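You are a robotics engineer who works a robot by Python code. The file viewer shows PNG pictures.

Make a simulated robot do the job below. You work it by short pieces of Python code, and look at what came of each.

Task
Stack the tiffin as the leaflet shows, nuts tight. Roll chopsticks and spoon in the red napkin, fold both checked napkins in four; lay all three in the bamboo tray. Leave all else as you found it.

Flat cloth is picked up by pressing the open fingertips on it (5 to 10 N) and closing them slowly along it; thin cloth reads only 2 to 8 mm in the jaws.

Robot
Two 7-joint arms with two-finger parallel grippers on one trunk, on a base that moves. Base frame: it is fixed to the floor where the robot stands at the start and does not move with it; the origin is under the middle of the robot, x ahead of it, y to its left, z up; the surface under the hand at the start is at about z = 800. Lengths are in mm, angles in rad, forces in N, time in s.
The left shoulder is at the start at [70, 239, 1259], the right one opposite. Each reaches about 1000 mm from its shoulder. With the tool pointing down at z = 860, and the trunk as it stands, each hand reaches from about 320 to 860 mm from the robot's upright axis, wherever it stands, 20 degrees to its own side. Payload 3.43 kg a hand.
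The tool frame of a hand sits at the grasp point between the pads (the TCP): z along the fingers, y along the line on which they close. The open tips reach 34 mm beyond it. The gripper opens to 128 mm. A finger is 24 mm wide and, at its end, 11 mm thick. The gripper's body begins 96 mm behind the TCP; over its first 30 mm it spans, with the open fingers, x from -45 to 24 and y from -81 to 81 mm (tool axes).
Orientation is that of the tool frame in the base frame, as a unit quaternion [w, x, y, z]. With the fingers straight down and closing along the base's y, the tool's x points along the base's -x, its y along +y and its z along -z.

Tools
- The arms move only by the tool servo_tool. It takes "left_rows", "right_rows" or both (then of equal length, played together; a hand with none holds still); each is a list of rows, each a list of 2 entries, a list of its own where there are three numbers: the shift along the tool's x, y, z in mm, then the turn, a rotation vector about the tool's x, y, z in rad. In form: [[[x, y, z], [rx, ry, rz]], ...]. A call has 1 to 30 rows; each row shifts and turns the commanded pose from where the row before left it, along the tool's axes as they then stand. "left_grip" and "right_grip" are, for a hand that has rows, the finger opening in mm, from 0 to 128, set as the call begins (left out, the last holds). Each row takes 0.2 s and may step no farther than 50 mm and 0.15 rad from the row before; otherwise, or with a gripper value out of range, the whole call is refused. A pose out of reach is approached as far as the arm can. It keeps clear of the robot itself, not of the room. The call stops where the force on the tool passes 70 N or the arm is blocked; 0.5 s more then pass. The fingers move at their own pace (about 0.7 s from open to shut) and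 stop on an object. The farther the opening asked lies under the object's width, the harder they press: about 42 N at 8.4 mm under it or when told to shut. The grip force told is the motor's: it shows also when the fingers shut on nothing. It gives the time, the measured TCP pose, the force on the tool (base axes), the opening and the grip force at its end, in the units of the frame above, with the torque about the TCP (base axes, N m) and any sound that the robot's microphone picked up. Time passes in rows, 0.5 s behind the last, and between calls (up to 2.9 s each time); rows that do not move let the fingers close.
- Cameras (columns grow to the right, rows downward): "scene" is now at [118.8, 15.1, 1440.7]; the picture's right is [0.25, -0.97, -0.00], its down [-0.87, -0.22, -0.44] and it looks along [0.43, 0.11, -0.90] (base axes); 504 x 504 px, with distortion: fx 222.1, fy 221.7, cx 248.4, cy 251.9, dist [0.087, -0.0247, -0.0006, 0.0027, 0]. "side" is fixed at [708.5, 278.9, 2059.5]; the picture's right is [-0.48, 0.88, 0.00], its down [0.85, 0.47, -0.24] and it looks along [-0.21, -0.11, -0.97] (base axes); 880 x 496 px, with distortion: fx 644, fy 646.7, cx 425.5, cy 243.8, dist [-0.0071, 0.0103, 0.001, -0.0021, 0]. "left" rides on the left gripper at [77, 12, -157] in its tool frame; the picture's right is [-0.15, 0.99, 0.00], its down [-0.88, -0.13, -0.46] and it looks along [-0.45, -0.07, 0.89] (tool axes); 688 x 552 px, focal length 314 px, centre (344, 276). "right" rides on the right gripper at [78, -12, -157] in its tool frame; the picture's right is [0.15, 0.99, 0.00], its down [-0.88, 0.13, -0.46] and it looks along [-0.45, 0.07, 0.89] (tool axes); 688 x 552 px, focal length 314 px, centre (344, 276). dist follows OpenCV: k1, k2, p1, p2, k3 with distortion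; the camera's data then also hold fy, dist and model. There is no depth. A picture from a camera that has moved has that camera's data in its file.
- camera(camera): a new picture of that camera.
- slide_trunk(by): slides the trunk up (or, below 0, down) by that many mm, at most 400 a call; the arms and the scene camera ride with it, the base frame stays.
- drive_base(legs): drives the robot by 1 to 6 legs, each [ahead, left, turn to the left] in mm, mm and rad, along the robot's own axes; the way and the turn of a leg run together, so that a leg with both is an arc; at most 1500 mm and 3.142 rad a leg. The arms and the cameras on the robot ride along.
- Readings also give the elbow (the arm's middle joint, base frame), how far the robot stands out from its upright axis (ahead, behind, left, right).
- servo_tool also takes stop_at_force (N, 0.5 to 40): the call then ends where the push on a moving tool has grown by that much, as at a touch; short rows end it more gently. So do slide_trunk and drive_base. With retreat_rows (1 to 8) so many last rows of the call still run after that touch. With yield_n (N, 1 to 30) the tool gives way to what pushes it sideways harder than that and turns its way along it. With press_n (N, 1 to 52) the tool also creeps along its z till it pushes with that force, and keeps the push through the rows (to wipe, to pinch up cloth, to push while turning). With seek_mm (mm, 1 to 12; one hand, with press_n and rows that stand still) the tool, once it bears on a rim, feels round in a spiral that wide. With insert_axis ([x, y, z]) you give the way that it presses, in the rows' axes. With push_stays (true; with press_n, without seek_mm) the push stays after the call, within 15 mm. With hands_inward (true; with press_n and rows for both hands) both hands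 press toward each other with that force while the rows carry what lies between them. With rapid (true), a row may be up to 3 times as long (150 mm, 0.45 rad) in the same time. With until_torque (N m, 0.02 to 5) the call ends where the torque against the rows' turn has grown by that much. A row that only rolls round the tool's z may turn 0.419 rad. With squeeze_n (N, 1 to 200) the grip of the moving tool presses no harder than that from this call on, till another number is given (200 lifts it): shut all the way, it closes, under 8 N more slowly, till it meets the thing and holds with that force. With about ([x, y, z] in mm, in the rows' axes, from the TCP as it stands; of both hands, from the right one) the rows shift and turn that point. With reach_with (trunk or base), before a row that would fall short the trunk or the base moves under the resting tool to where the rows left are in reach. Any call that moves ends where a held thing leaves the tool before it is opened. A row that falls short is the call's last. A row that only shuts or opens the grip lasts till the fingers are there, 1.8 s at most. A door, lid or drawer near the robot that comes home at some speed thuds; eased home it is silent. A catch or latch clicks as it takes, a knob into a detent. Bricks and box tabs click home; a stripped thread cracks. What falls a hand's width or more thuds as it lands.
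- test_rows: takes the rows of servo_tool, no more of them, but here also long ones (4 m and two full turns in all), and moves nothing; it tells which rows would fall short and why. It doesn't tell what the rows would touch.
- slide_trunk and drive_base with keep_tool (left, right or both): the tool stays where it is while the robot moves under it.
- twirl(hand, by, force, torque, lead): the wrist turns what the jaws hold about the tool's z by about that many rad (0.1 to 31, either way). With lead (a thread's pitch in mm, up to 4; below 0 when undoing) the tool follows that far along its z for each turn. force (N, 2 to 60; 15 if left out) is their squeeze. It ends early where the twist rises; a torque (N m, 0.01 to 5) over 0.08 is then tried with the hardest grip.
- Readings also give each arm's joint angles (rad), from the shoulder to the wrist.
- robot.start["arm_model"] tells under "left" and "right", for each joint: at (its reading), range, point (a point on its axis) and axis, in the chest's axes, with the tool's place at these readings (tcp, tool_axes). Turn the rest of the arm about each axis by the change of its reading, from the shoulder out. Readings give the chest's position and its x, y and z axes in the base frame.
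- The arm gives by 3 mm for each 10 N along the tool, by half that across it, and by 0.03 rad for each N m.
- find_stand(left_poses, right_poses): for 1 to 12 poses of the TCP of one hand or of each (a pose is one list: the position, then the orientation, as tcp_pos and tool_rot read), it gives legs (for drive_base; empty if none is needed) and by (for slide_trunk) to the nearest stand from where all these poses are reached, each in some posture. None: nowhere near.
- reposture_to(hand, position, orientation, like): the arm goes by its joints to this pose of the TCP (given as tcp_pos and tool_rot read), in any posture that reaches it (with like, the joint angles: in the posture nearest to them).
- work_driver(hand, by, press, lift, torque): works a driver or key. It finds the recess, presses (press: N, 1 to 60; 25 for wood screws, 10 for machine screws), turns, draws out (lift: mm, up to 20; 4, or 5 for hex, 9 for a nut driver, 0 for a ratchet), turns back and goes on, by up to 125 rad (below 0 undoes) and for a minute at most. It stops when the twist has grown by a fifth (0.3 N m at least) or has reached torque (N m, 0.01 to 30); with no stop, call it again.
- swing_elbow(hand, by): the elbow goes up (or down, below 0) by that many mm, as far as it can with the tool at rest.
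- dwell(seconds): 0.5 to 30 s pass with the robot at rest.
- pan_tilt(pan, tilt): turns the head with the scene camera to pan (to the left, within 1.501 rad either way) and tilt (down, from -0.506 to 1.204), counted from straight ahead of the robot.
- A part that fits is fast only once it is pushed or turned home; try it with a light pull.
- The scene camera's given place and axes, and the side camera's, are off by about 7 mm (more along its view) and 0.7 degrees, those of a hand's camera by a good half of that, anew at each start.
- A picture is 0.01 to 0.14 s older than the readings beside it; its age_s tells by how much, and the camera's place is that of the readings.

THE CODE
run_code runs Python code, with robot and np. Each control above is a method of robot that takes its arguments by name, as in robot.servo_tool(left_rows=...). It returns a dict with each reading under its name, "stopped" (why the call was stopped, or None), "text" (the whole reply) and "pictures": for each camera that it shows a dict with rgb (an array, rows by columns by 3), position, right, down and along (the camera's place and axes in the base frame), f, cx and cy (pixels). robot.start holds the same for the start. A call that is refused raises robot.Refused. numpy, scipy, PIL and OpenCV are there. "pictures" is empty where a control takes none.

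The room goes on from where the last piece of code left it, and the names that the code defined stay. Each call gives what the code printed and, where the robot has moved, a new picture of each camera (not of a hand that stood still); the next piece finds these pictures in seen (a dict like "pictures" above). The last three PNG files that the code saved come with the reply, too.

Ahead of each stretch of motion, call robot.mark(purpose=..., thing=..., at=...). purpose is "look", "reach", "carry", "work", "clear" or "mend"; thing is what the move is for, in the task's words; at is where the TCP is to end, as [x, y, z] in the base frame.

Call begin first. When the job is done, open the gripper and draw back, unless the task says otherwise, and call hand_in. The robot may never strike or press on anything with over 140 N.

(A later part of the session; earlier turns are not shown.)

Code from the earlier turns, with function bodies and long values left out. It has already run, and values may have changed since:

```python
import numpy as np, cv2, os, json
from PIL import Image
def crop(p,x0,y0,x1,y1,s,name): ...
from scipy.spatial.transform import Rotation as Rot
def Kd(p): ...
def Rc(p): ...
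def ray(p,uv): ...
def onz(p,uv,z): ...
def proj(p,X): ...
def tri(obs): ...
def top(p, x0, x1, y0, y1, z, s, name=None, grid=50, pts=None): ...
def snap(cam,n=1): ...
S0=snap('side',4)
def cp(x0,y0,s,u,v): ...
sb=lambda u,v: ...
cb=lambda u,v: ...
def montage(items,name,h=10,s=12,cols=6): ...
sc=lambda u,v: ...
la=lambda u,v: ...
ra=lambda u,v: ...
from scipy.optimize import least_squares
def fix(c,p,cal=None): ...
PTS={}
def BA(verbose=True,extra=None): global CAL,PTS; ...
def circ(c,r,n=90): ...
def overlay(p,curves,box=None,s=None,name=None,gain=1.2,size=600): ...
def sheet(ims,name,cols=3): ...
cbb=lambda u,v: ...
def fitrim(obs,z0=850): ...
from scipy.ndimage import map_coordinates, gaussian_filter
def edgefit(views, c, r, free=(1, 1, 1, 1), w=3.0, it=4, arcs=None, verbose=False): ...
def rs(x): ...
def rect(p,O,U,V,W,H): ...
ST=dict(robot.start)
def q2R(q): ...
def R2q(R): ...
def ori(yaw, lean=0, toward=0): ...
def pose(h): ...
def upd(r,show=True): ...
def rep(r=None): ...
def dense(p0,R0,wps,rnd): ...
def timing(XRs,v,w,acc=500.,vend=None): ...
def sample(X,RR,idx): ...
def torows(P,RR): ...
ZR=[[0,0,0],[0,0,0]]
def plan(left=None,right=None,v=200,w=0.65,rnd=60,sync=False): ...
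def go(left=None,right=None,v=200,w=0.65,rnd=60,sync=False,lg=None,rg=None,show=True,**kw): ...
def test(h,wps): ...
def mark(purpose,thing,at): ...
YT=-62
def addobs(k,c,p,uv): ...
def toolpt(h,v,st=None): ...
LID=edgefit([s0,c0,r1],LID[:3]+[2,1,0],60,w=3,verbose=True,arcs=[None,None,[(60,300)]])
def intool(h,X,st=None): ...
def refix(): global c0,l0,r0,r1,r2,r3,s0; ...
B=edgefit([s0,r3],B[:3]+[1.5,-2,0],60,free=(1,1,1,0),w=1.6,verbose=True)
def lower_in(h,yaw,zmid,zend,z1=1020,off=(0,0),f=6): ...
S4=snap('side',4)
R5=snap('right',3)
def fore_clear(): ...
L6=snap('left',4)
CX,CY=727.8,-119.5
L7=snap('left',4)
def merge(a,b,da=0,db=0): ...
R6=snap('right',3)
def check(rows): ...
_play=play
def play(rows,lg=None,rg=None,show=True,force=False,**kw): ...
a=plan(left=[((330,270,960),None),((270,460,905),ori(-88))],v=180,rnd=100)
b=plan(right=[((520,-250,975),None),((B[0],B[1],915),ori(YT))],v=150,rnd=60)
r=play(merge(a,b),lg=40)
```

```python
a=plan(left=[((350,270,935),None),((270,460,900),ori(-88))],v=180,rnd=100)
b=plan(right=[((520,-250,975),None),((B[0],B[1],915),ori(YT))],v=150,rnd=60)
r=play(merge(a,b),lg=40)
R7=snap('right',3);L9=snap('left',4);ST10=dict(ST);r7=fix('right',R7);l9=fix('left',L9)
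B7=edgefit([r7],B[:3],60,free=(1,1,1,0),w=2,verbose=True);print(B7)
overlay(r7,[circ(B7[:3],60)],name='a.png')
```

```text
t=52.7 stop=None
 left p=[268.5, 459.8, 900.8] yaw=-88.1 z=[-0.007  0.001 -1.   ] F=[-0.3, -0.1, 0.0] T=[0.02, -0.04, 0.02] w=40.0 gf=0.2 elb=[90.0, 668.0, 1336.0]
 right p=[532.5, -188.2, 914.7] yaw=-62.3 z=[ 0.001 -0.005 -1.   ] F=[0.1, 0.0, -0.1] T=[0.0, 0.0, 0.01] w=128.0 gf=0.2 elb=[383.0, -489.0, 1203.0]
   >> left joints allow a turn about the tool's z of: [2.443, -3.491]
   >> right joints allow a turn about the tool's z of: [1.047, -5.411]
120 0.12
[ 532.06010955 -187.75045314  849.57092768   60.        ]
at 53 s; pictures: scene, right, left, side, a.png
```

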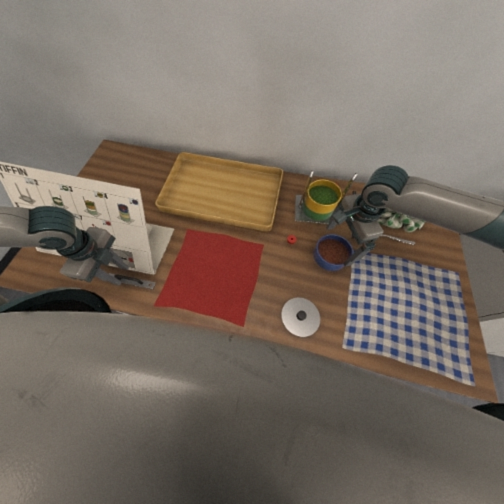

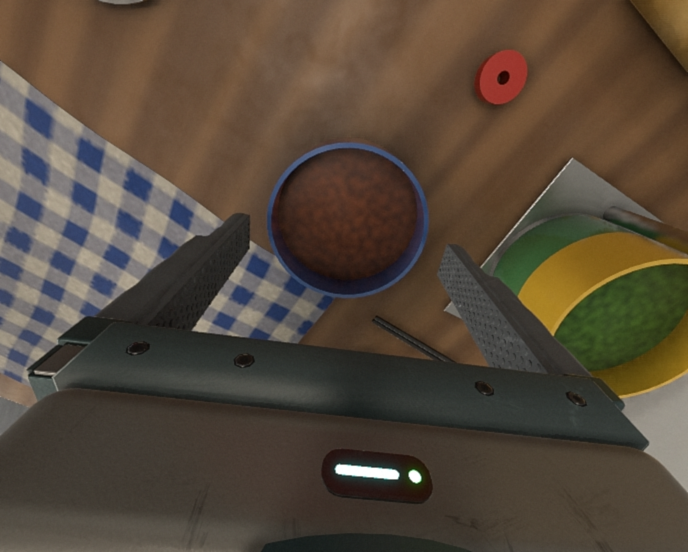

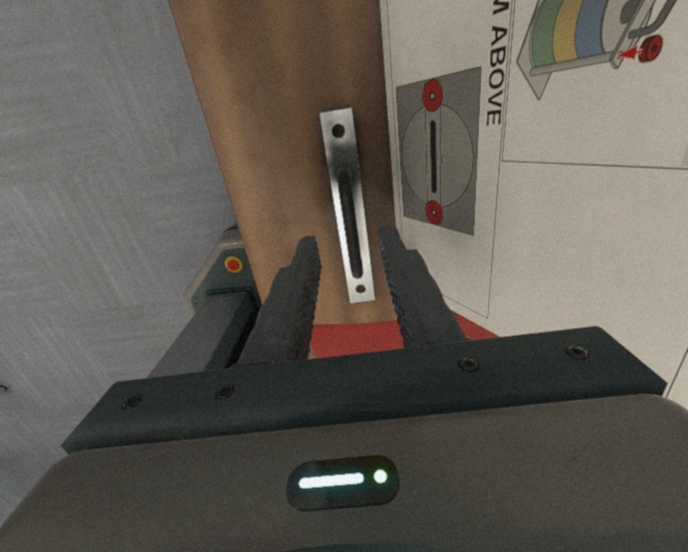

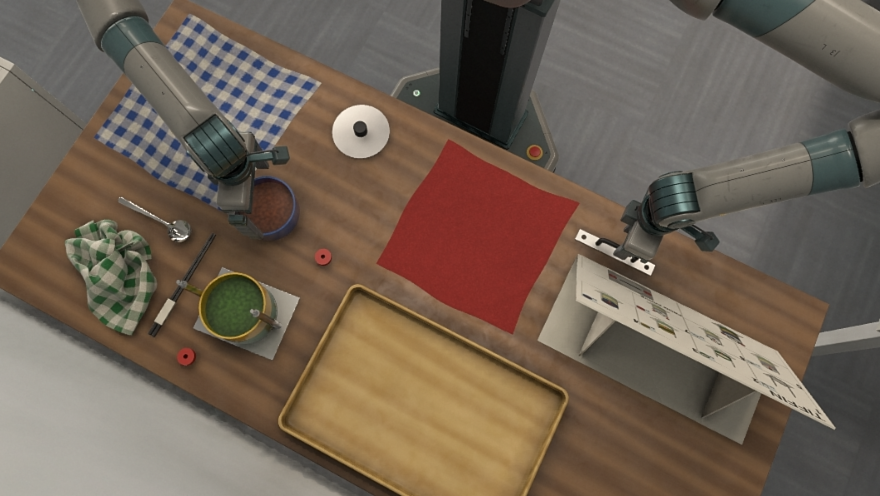

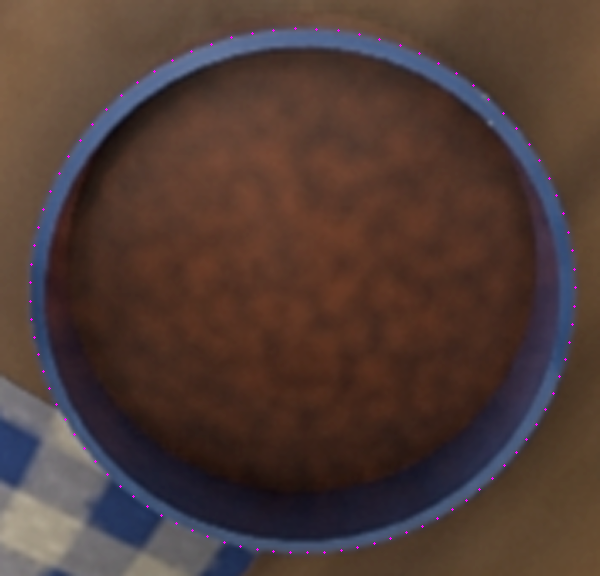

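```python
r=go(right=[((532.1,-187.7,860.5),ori(YT))],v=100)
if not r['stopped'] and abs(r['right_ft_force'][2])<5:
    r=play({'right':[ZR]},rg=100,squeeze_n=30)
    if 116<r['right_grip_width']<122:
        mark('carry','blue tier',(CX,CY,958))
        r=go(right=[((535,-187,1000),None),((610,-160,1072),None),((CX,CY,1070),ori(YT))],v=180,rnd=70)
R8=snap('right',3);ST11=dict(ST);r8=fix('right',R8)
B8=edgefit([r8],toolpt('right',[0,0,11]),60,free=(1,1,1,0),w=2,verbose=True);print(B8,intool('right',B8[:3]))
overlay(r8,[circ(B8[:3],60),circ(PTS['rodLt'],3,12),circ(PTS['rodLt']-[0,0,25],6,12),circ([728,-119.4,900.5],60),[PTS['c2']],[PTS['c3']],[PTS['nut1']]],box=(220,0,500,260),s=4,name='a.png')
```

```text
t=54.2 stop=None
 right p=[531.6, -188.1, 860.9] yaw=-61.8 z=[ 0.001  0.002 -1.   ] F=[0.8, 0.0, 0.1] T=[0.0, 0.15, 0.0] w=128.0 gf=0.0 elb=[374.0, -480.0, 1175.0]
   >> right joints allow a turn about the tool's z of: [1.396, -5.411]
t=54.7 stop=None
 right p=[532.3, -187.9, 860.7] yaw=-61.8 z=[-0.001 -0.002 -1.   ] F=[0.6, -0.2, 0.1] T=[0.16, -0.01, -0.02] w=119.5 gf=24.6 elb=[375.0, -479.0, 1175.0]
   >> right joints allow a turn about the tool's z of: [1.396, -5.411]
t=57.7 stop=None
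 right p=[727.5, -119.9, 1070.1] yaw=-61.8 z=[ 0.002 -0.001 -1.   ] F=[-0.1, -0.1, -3.2] T=[0.0, -0.03, 0.0] w=119.8 gf=25.1 elb=[479.0, -355.0, 1297.0]
   >> right joints allow a turn about the tool's z of: [1.047, -4.887]
117 0.1
[ 727.48444097 -119.8942179  1058.71445945   60.        ] [ 0.03196935 -0.02269061 11.38548515]
at 58 s; pictures: scene, right, side, a.png
```

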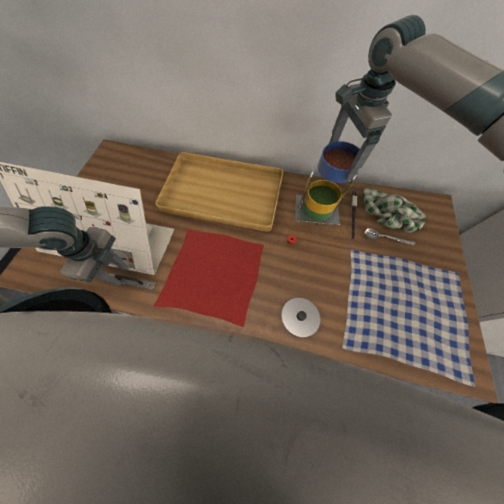

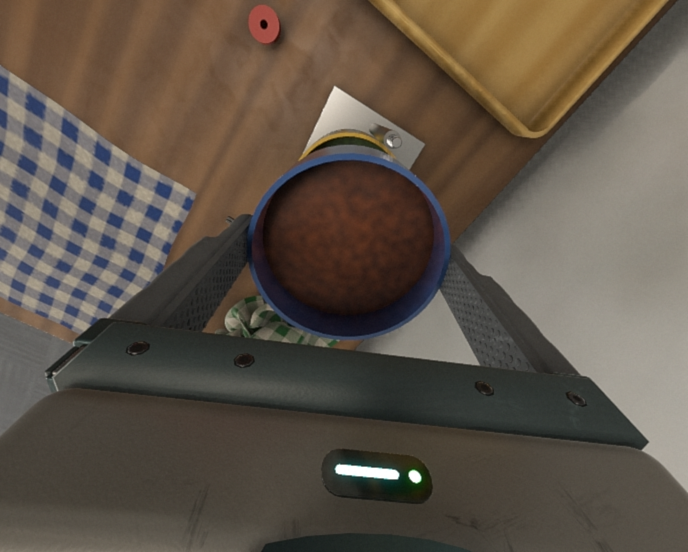

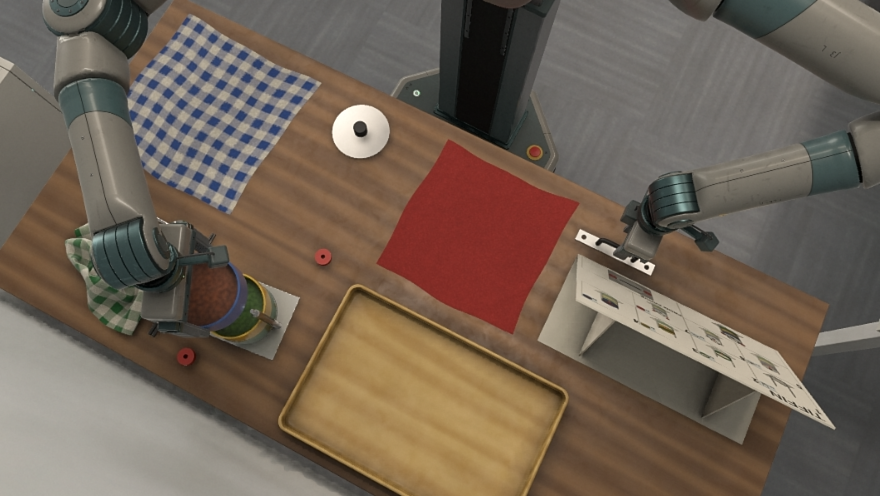

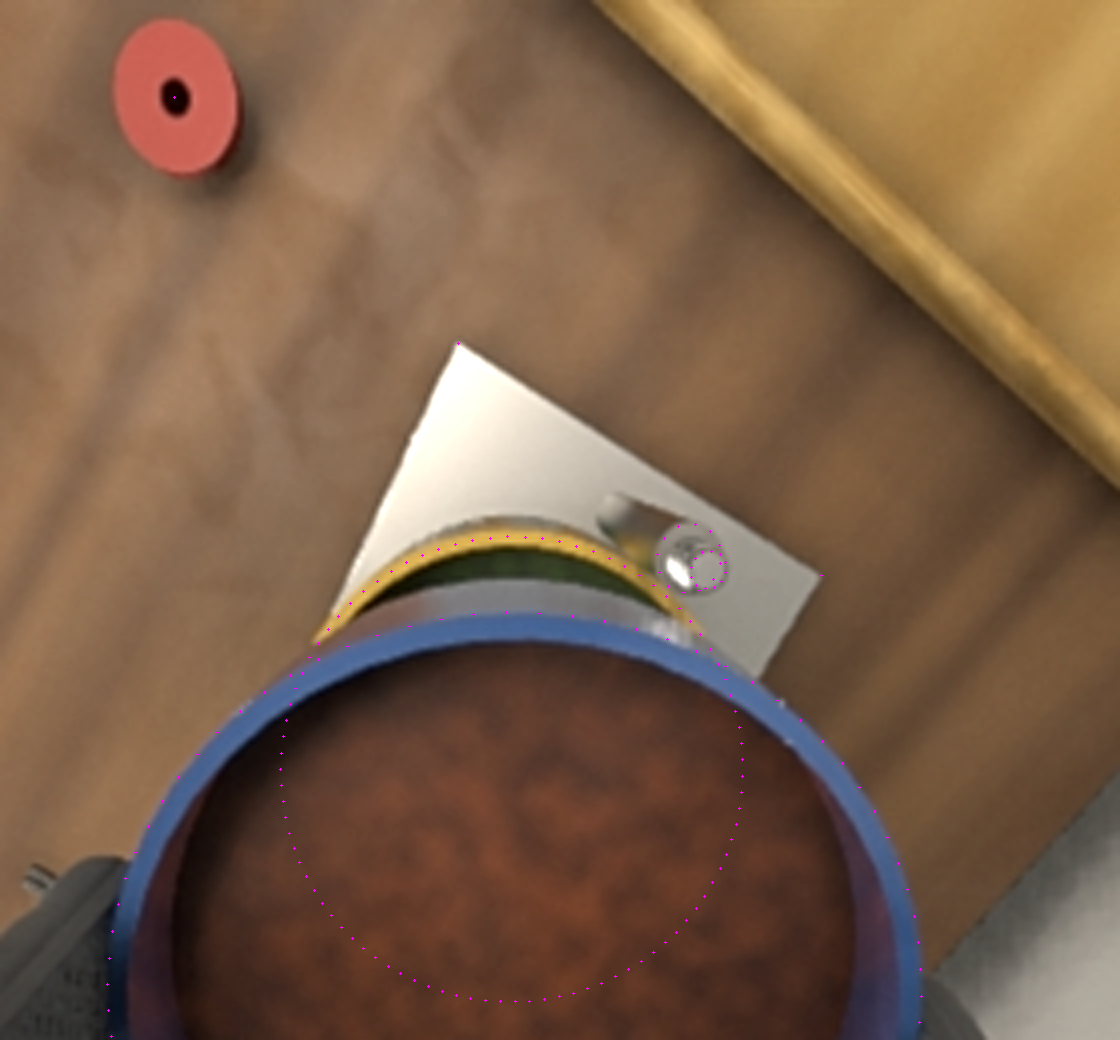

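```python
r6=fix('right',R6)
print(os.listdir('pics')[-30:])
Y8=edgefit([r8],[727.3,-117.8,900.5],60,free=(1,1,0,0),w=1.5,arcs=[[(70,170)]],verbose=True);print(Y8)
Y9=edgefit([r6,r7,r8],[727.3,-117.8,900.5],60,free=(1,1,1,0),w=1.5,arcs=[None,None,[(70,170)]],verbose=True);print(Y9)
sheet([overlay(p,[circ([727.3,-117.8,900.5],60),circ([727.3,-117.8,854.5],60),circ([727.3,-119,808.5],60)],size=700) for p in (r6,r7)],'a.png',2)
```

```text
['056_scene.json', '070_right.png', '052_side.png', '008_scene.json', '113_side.json', '091_scene.json', '059_left.json', '096_right.json', '113_right.json', '120_right.png', '038_right.json', '013_right.png', '022_right.json', '107_right.json', '012_right.json', '020_right.png', '122_side.png', '070_side.png', '001_scene.json', '094_left.json', '025_right.png', '060_left.png', '046_right.json', '000_right.json', '000_side.png', '077_left.json', '031_right.json', '045_right.png', '061_left.png', '084_left.png']
29 0.18
[ 726.83672144 -118.38972264  900.5          60.        ]
124 0.21
[ 727.09561022 -118.25470908  901.30060116   60.        ]
at 58 s; pictures: a.png
```

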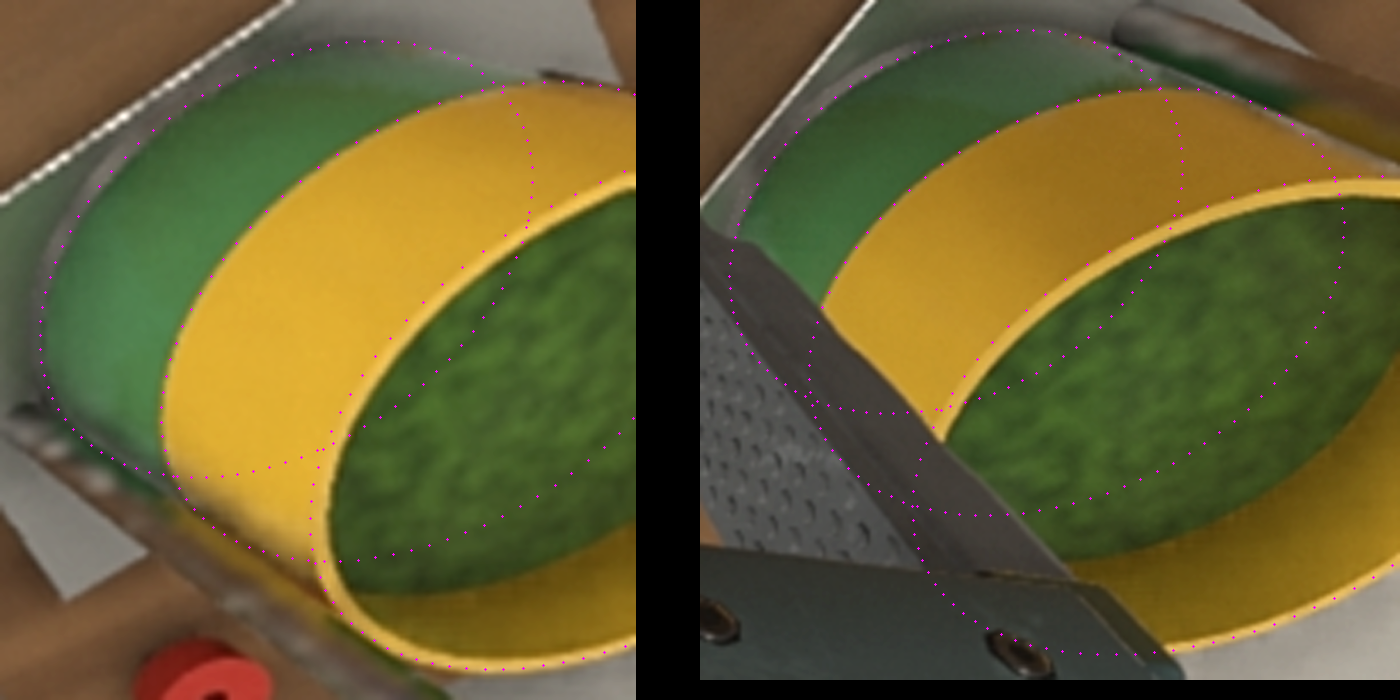

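```python
import glob
def loadpic(f):
    j=json.load(open(f.replace('.png','.json')))
    return j,np.array(Image.open(f).convert('RGB'))
fs=sorted(glob.glob('pics/*_side.png'));print(fs[-14:]);print(loadpic(fs[-1])[0])
def sidefile(fl):
    p=dict(S0);p['rgb']=np.clip(np.mean([loadpic(f)[1] for f in fl],0)+.5,0,255).astype(np.uint8);return p
S5=sidefile(fs[-4:-1]);s5=fix('side',S5)
def tcirc(x,r,n=120):
    C=circ(x[:3],r,n);C[:,2]+=(C[:,0]-x[0])*x[3]+(C[:,1]-x[1])*x[4];return C
def tiltfit(views,x,r=58.5,mode='ridge',col=None,arcs=None,w=2.5):
    x=np.array(x,float)
    for k in range(4):
        D=[]
        for vi,p in enumerate(views):
            img=gaussian_filter(p['rgb'].astype(float),(.5,.5,0))
            uv=proj(p,tcirc(x,r));t_=np.roll(uv,-1,0)-np.roll(uv,1,0);n=np.c_[t_[:,1],-t_[:,0]];n/=np.linalg.norm(n,axis=1,keepdims=True)+1e-9
            ts=np.arange(-w,w+.01,.1)
            for i in range(120):
                if arcs and arcs[vi] and not any((i*3-a0)%360<=(a1-a0)%360 for a0,a1 in arcs[vi]): continue
                q=uv[i]+ts[:,None]*n[i]
                if q.min()<3 or q[:,0].max()>img.shape[1]-4 or q[:,1].max()>img.shape[0]-4: continue
                f=lambda q:np.stack([map_coordinates(img[...,ch],[q[:,1],q[:,0]],order=1) for ch in range(3)],1)
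                if mode=='ridge': g=(2*f(q)-f(q+1.8*n[i])-f(q-1.8*n[i]))@col
                else: g=np.linalg.norm(f(q+.6*n[i])-f(q-.6*n[i]),axis=1)
                j=g.argmax()
                if 0<j<len(ts)-1 and g[j]>12: D.append((vi,i,q[j],n[i]))
        def res(y):
            U=[proj(p,tcirc(y,r)) for p in views]
            return np.array([(U[vi][i]-q)@n for vi,i,q,n in D])
        s=least_squares(res,x,loss='cauchy',f_scale=.4,x_scale=[1,1,1,.02,.02]);x=s.x
    print(len(D),np.round(np.median(np.abs(s.fun)),2),np.round(x[:3],1),'tilt deg',np.round(np.degrees(x[3:]),2))
    return x
xy=tiltfit([s5,r6,r7,r8],[727.2,-118,901.3,0,0],col=np.array([.6,.5,0]),arcs=[None,None,[(0,200)],[(70,170)]])
r5=fix('right',R5);s4=fix('side',S4)
xg=tiltfit([s4,r5,fix('left',L6)],[727.5,-119,855,0,0],col=np.array([-.5,1,-.5]),arcs=[None,None,[(70,150)]])
sheet([overlay(p,[tcirc(xy,58.5,60)],size=500) for p in (s5,r6,r7)]+[overlay(p,[tcirc(xg,58.5,60)],size=500) for p in (s4,r5,fix('left',L6))],'a.png',3)
```

```text
['pics/049_side.png', 'pics/050_side.png', 'pics/051_side.png', 'pics/052_side.png', 'pics/053_side.png', 'pics/066_side.png', 'pics/070_side.png', 'pics/080_side.png', 'pics/088_side.png', 'pics/091_side.png', 'pics/100_side.png', 'pics/103_side.png', 'pics/113_side.png', 'pics/122_side.png']
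{'position': [708.5, 278.9, 2059.5], 'right': [-0.4823, 0.876, 0.0], 'down': [0.8508, 0.4685, -0.238], 'along': [-0.2085, -0.1148, -0.9713], 'f': 644.0, 'cx': 425.5, 'cy': 243.8, 'fy': 646.7, 'dist': [-0.0071, 0.0103, 0.001, -0.0021, 0], 'model': 'radial', 'age_s': 0.099}
235 0.19 [ 727.2 -118.8  901.6] tilt deg [-0.42 -0.23]
174 0.2 [ 728.1 -119.3  854.7] tilt deg [ 0.06 -0.06]
at 58 s; pictures: a.png
```

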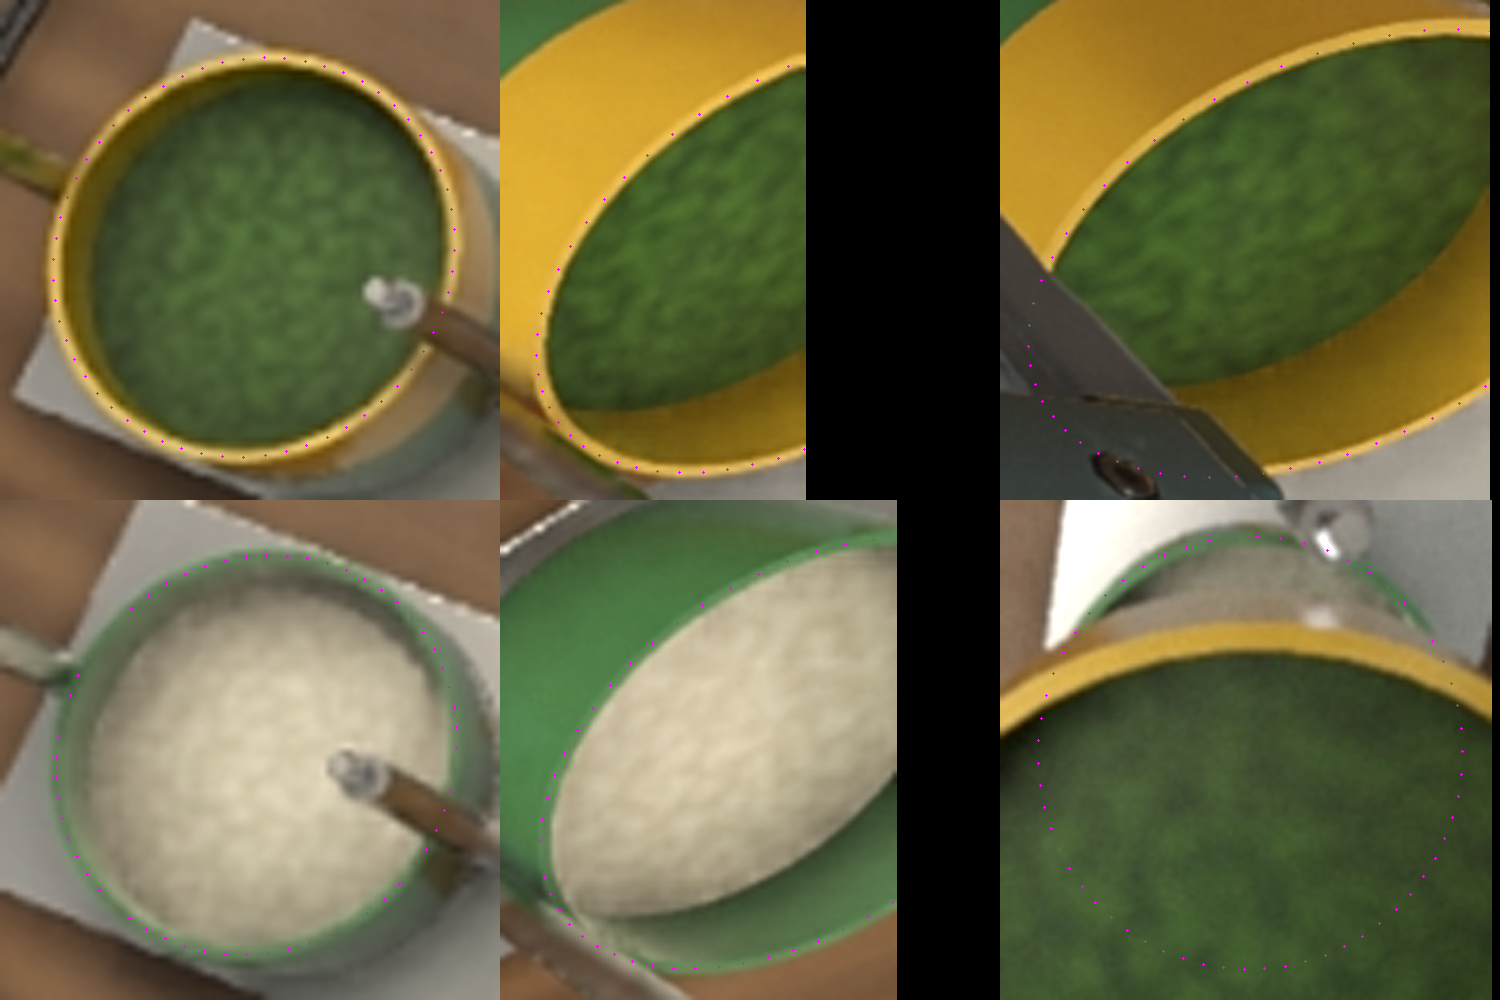

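```python
CX,CY=727.3,-118.9
r=lower_in('right',YT,970,950)
R9=snap('right',3);ST12=dict(ST);r9=fix('right',R9)
B9=edgefit([r9],toolpt('right',[0,0,11]),60,free=(1,1,1,0),w=2,verbose=True);print(B9,intool('right',B9[:3]))
```

```text
t=60.1 stop=None
 right p=[727.4, -117.7, 1020.2] yaw=-61.8 z=[ 0.002 -0.001 -1.   ] F=[0.2, 0.0, -3.0] T=[-0.01, 0.03, 0.0] w=119.8 gf=24.9 elb=[475.0, -350.0, 1269.0]
   >> right joints allow a turn about the tool's z of: [1.047, -4.887]
t=61.5 stop=None
 right p=[726.7, -119.8, 969.9] yaw=-62.4 z=[-0.004  0.005 -1.   ] F=[0.4, 0.3, -2.9] T=[-0.07, 0.06, 0.01] w=119.8 gf=25.0 elb=[470.0, -344.0, 1245.0]
   >> right joints allow a turn about the tool's z of: [1.047, -4.887]
t=63.5 stop=stopped in row 7 (right hand): the force on the tool changed by as much as was asked; the commanded pose now lies on the row's line, as far along as the tool got
 right p=[728.1, -118.6, 958.0] yaw=-61.8 z=[-0.001 -0.002 -1.   ] F=[0.0, 0.6, -2.4] T=[-0.07, 0.0, 0.0] w=119.8 gf=25.0 elb=[470.0, -339.0, 1238.0]
   >> right joints allow a turn about the tool's z of: [1.222, -4.887]
117 0.1
[ 728.192555   -118.59217943  946.96041274   60.        ] [-0.02542729  0.10423308 11.03945666]
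at 63 s; pictures: scene, right, side
```

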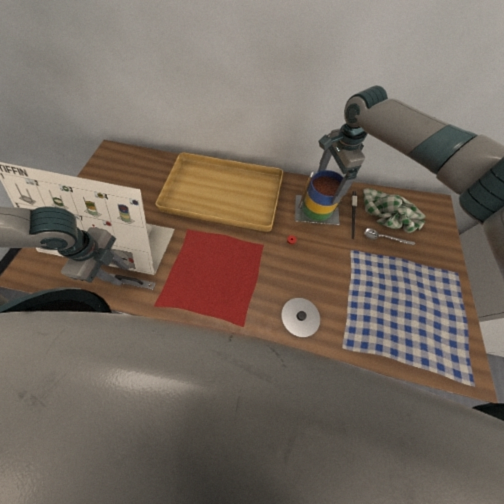

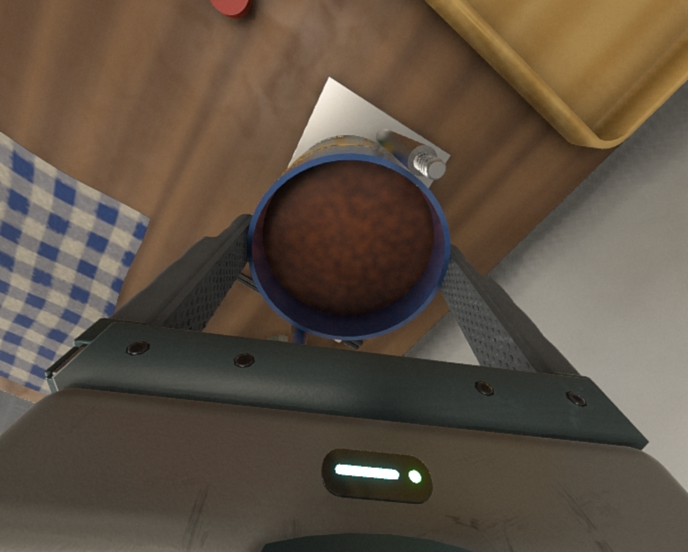

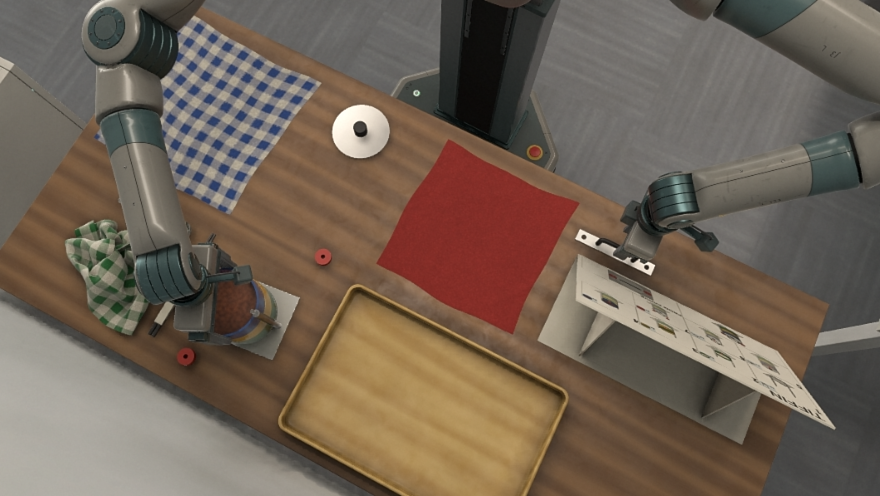

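```python
_play2=play
def play(rows,lg=None,rg=None,show=True,force=False,**kw):
    if not force and any(r!=ZR for rs in rows.values() for r in rs) and not check(rows):
        return {'stopped':'not in reach (not run)','text':''}
    r=_play(rows,lg,rg,show,**kw)
    for l in r['text'].split('\n'):
        if 'joints allow' in l: continue
        if ': ' not in l[:32] or 'reach' in l or 'sound' in l or 'heard' in l:
            print('   >>',l)
            if 'out of reach' in l and not r['stopped']: r['stopped']=l
    return r
addobs('rodLt','right',R9,proj(r9,PTS['rodLt'])) if False else None
mark('clear','blue tier',(728,-118.6,1040))
rows=plan(right=[((728,-118.6,1040),ori(YT))],v=150);rows['right']=[ZR]+rows['right']
r=play(rows,rg=128)
mark('reach','lid',(291.3,-114.9,843))
r=go(right=[((600,-118,1040),None),((400,-116,950),None),((291.3,-114.9,890),ori(8))],v=220,rnd=100,rg=50)
R10=snap('right',3);ST13=dict(ST);r10=fix('right',R10);S6=snap('side',3)
LD=edgefit([r10],LID[:3],60,free=(1,1,1,0),w=3,verbose=True,arcs=[[(70,290)]]);print(LD)
KN=edgefit([r10],PTS['knob'],12,free=(1,1,0,1),w=3,verbose=True);print(KN)
overlay(r10,[circ(LD[:3],60),circ(KN[:3],KN[3],30)],name='a.png',size=900)
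```

```text
t=65.4 stop=None
 right p=[726.9, -118.4, 1039.6] yaw=-61.8 z=[ 0.005 -0.003 -1.   ] F=[0.1, 0.0, 0.3] T=[0.01, 0.01, 0.0] w=128.0 gf=0.0 elb=[476.0, -352.0, 1276.0]
t=68.7 stop=None
 right p=[290.0, -112.7, 891.3] yaw=7.8 z=[ 0.004  0.    -1.   ] F=[0.3, 0.4, -0.3] T=[-0.07, 0.04, -0.01] w=51.0 gf=0.0 elb=[382.0, -438.0, 1143.0]
69 0.08
[ 291.58738306 -115.11523487  805.61665163   60.        ]
87 0.12
[ 291.45309478 -115.29070439  826.5205195    13.72573713]
at 69 s; pictures: scene, right, side, a.png
```

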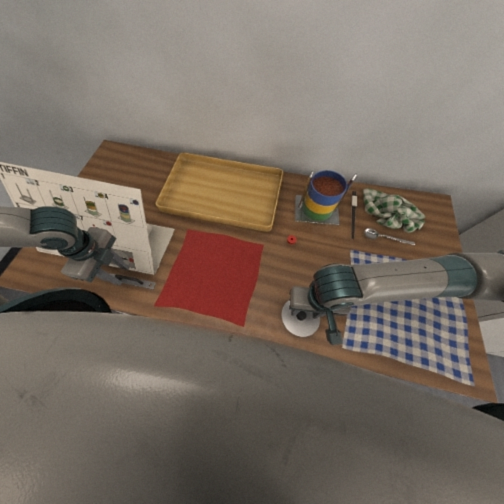

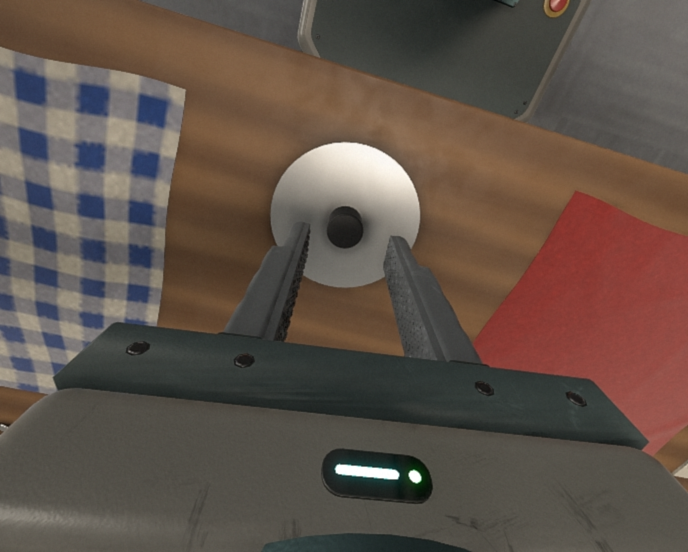

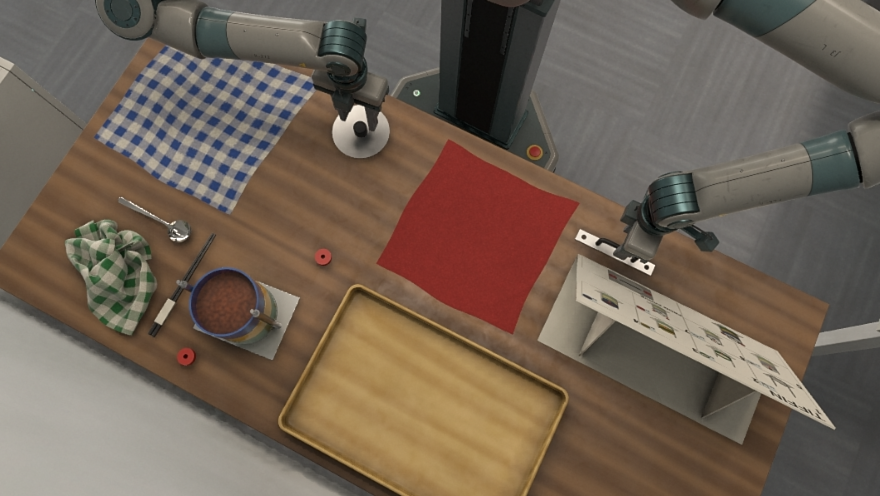

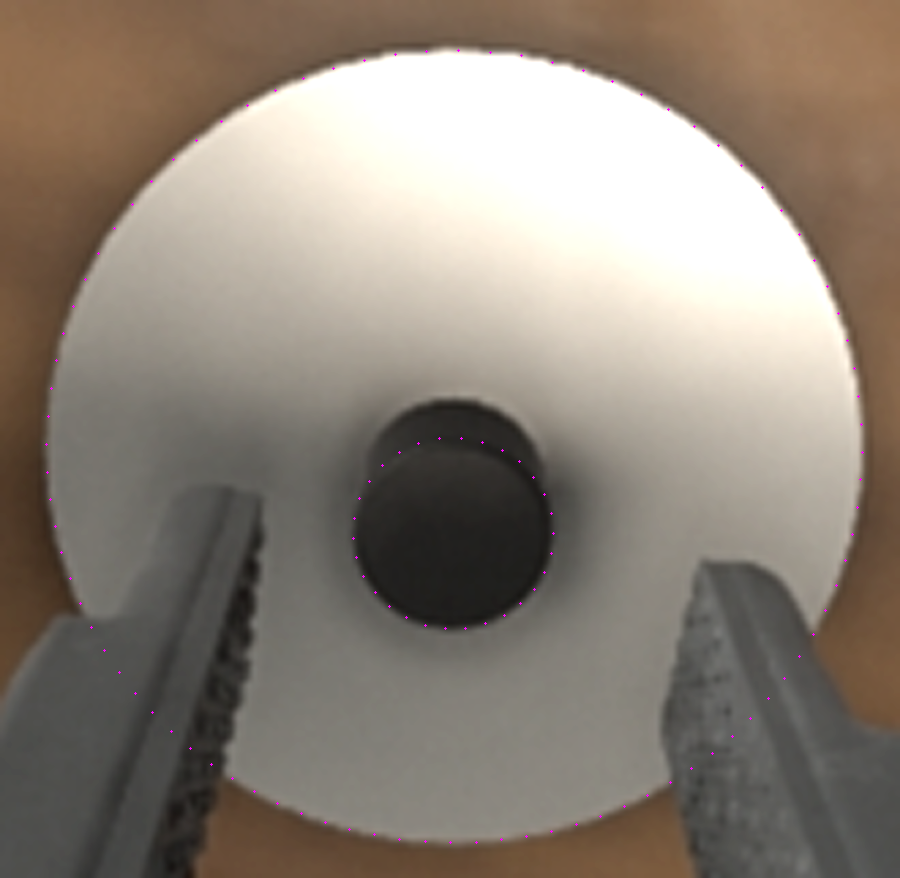

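```python
r=go(right=[((291.5,-115.2,865),ori(8)),((291.5,-115.2,844),ori(8))],v=90,rnd=8)
if not r['stopped'] and abs(r['right_ft_force'][2])<5:
    r=play({'right':[ZR]},rg=10,squeeze_n=30);ST14=dict(ST)
    if 22<r['right_grip_width']<30:
        mark('carry','lid',(727.8,-118.7,988))
        r=go(right=[((300,-115,890),None),((560,-118,1055),None),((727.8,-118.7,1052),ori(8))],v=200,rnd=[40,100])
R11=snap('right',4);ST15=dict(ST);r11=fix('right',R11)
L11=edgefit([r11],toolpt('right',[0,0,38.4]),60,free=(1,1,1,0),w=3,verbose=True,arcs=[[(50,310)]]);print(L11,intool('right',L11[:3]))
overlay(r11,[circ(L11[:3],60),circ(PTS['rodLt'],3,12),circ(PTS['rodLt']-[0,0,25],6,12),circ(PTS['rodRt'],3,12),circ(PTS['rodRt']-[0,0,25],6,12),circ([727.8,-118.7,947],60),[PTS['c2']],[PTS['nut1']]],box=(200,100,500,360),s=5,name='a.png',gain=1)
```

```text
t=70.3 stop=None
 right p=[291.5, -115.5, 844.3] yaw=7.8 z=[-0.008  0.001 -1.   ] F=[0.4, -0.1, 0.0] T=[0.02, 0.08, 0.01] w=51.0 gf=0.1 elb=[367.0, -443.0, 1128.0]
t=71.9 stop=None
 right p=[291.3, -115.0, 844.3] yaw=7.8 z=[-0.006 -0.    -1.   ] F=[0.4, -0.6, 1.4] T=[0.1, 0.09, 0.01] w=26.8 gf=28.3 elb=[367.0, -442.0, 1127.0]
t=75.6 stop=None
 right p=[728.0, -118.8, 1051.1] yaw=8.3 z=[ 0.002  0.002 -1.   ] F=[0.2, 0.0, -1.3] T=[0.0, 0.01, -0.02] w=26.5 gf=28.2 elb=[480.0, -356.0, 1310.0]
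73 0.12
[ 728.62213855 -119.19407907 1012.77929281   60.        ] [-0.47706416 -0.550332   38.32086245]
at 76 s; pictures: scene, right, side, a.png
```

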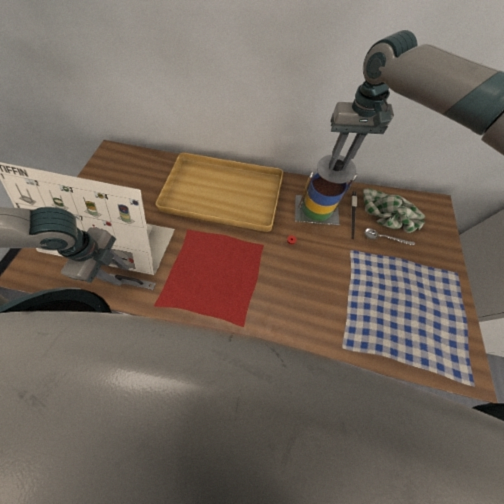

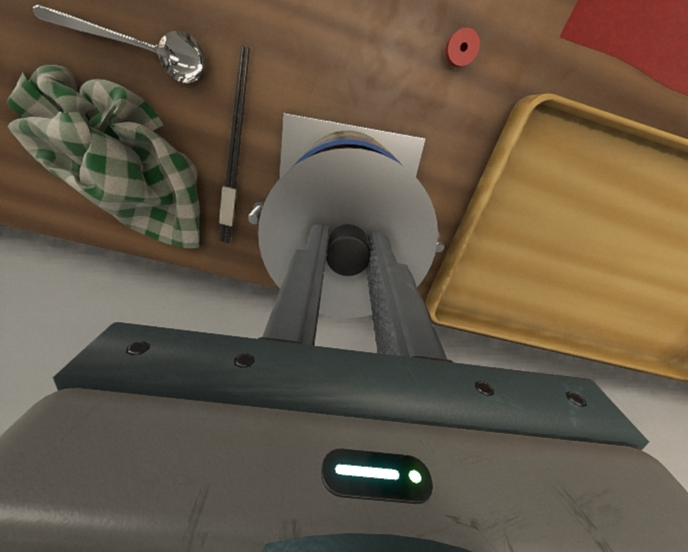

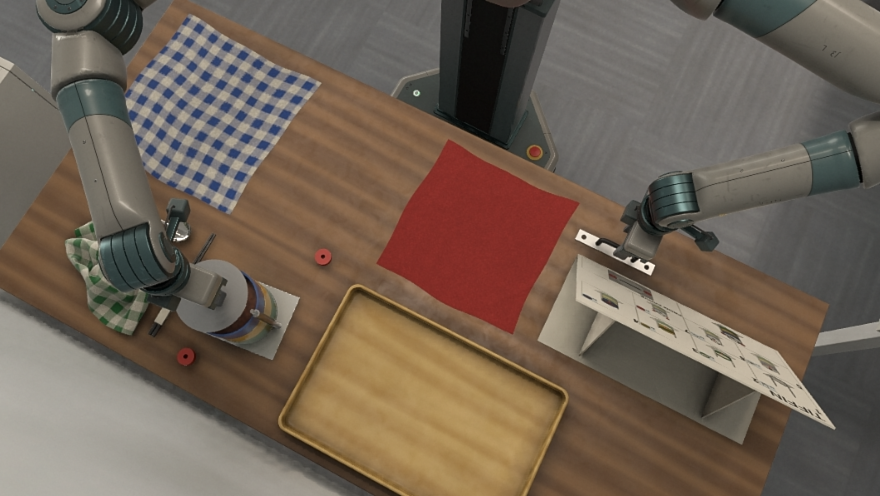

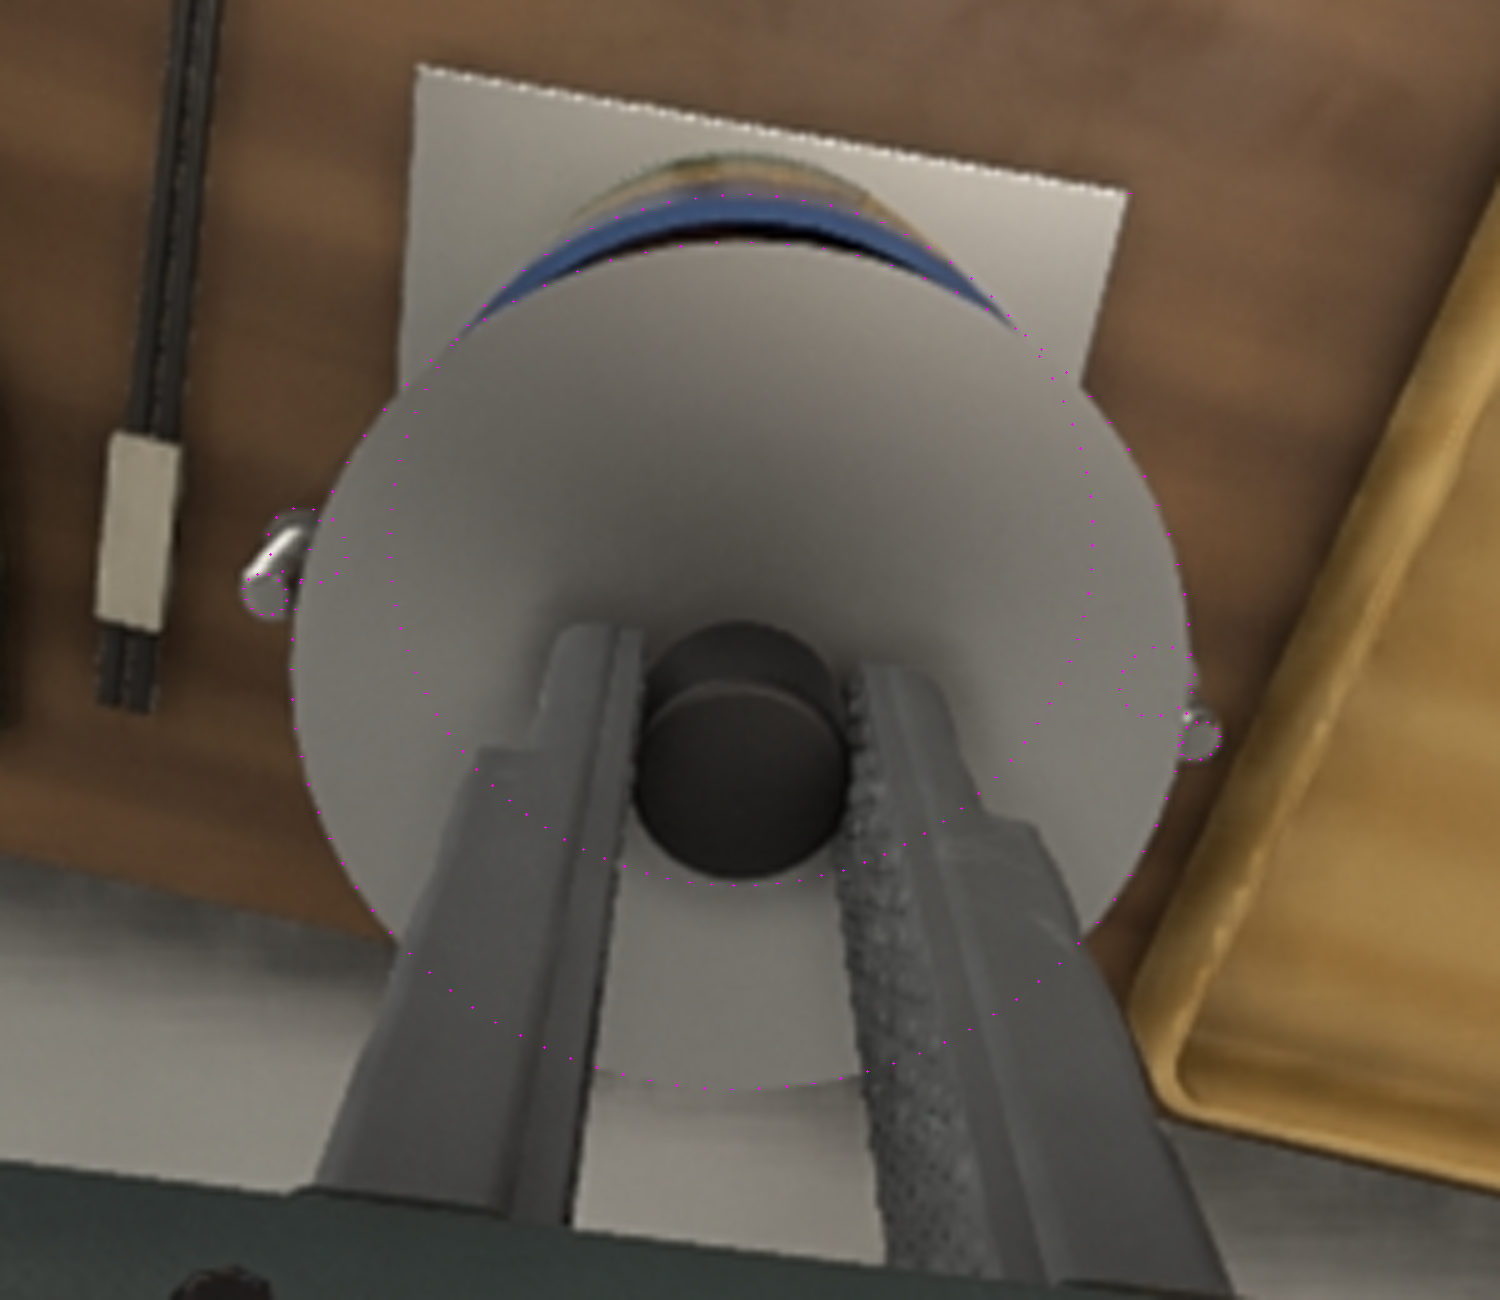

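```python
addobs('rodRt','right',R11,cp(200,100,5,266,597));addobs('rodLt','right',R11,cp(200,100,5,1198,738))
r=go(right=[((727.3,-118.4,1035),ori(8)),((727.3,-118.4,980),ori(8))],v=25,rnd=8,stop_at_force=6)
R12=snap('right',4);ST16=dict(ST);r12=fix('right',R12)
L12=edgefit([r12],toolpt('right',[0,0,38.4]),60,free=(1,1,1,0),w=3,verbose=True,arcs=[[(50,310)]]);print(L12,intool('right',L12[:3]))
overlay(r12,[circ(L12[:3],60),circ(PTS['rodLt'],3,12),circ(PTS['rodLt']-[0,0,25],6,12),circ(PTS['rodRt'],3,12),circ(PTS['rodRt']-[0,0,25],6,12),[PTS['c2']]],box=(190,100,510,360),s=5,name='a.png',gain=1)
```

```text
t=79.3 stop=stopped in row 15 (right hand): the force on the tool changed by as much as was asked; the commanded pose now lies on the row's line, as far along as the tool got
 right p=[728.3, -117.7, 987.6] yaw=7.8 z=[-0.     0.002 -1.   ] F=[0.2, 0.3, 0.6] T=[-0.04, 0.03, 0.0] w=26.5 gf=28.0 elb=[477.0, -346.0, 1273.0]
73 0.1
[ 728.87669104 -118.30764963  949.12799943   60.        ] [-0.48370903 -0.75699817 38.47063319]
at 79 s; pictures: scene, right, side, a.png
```

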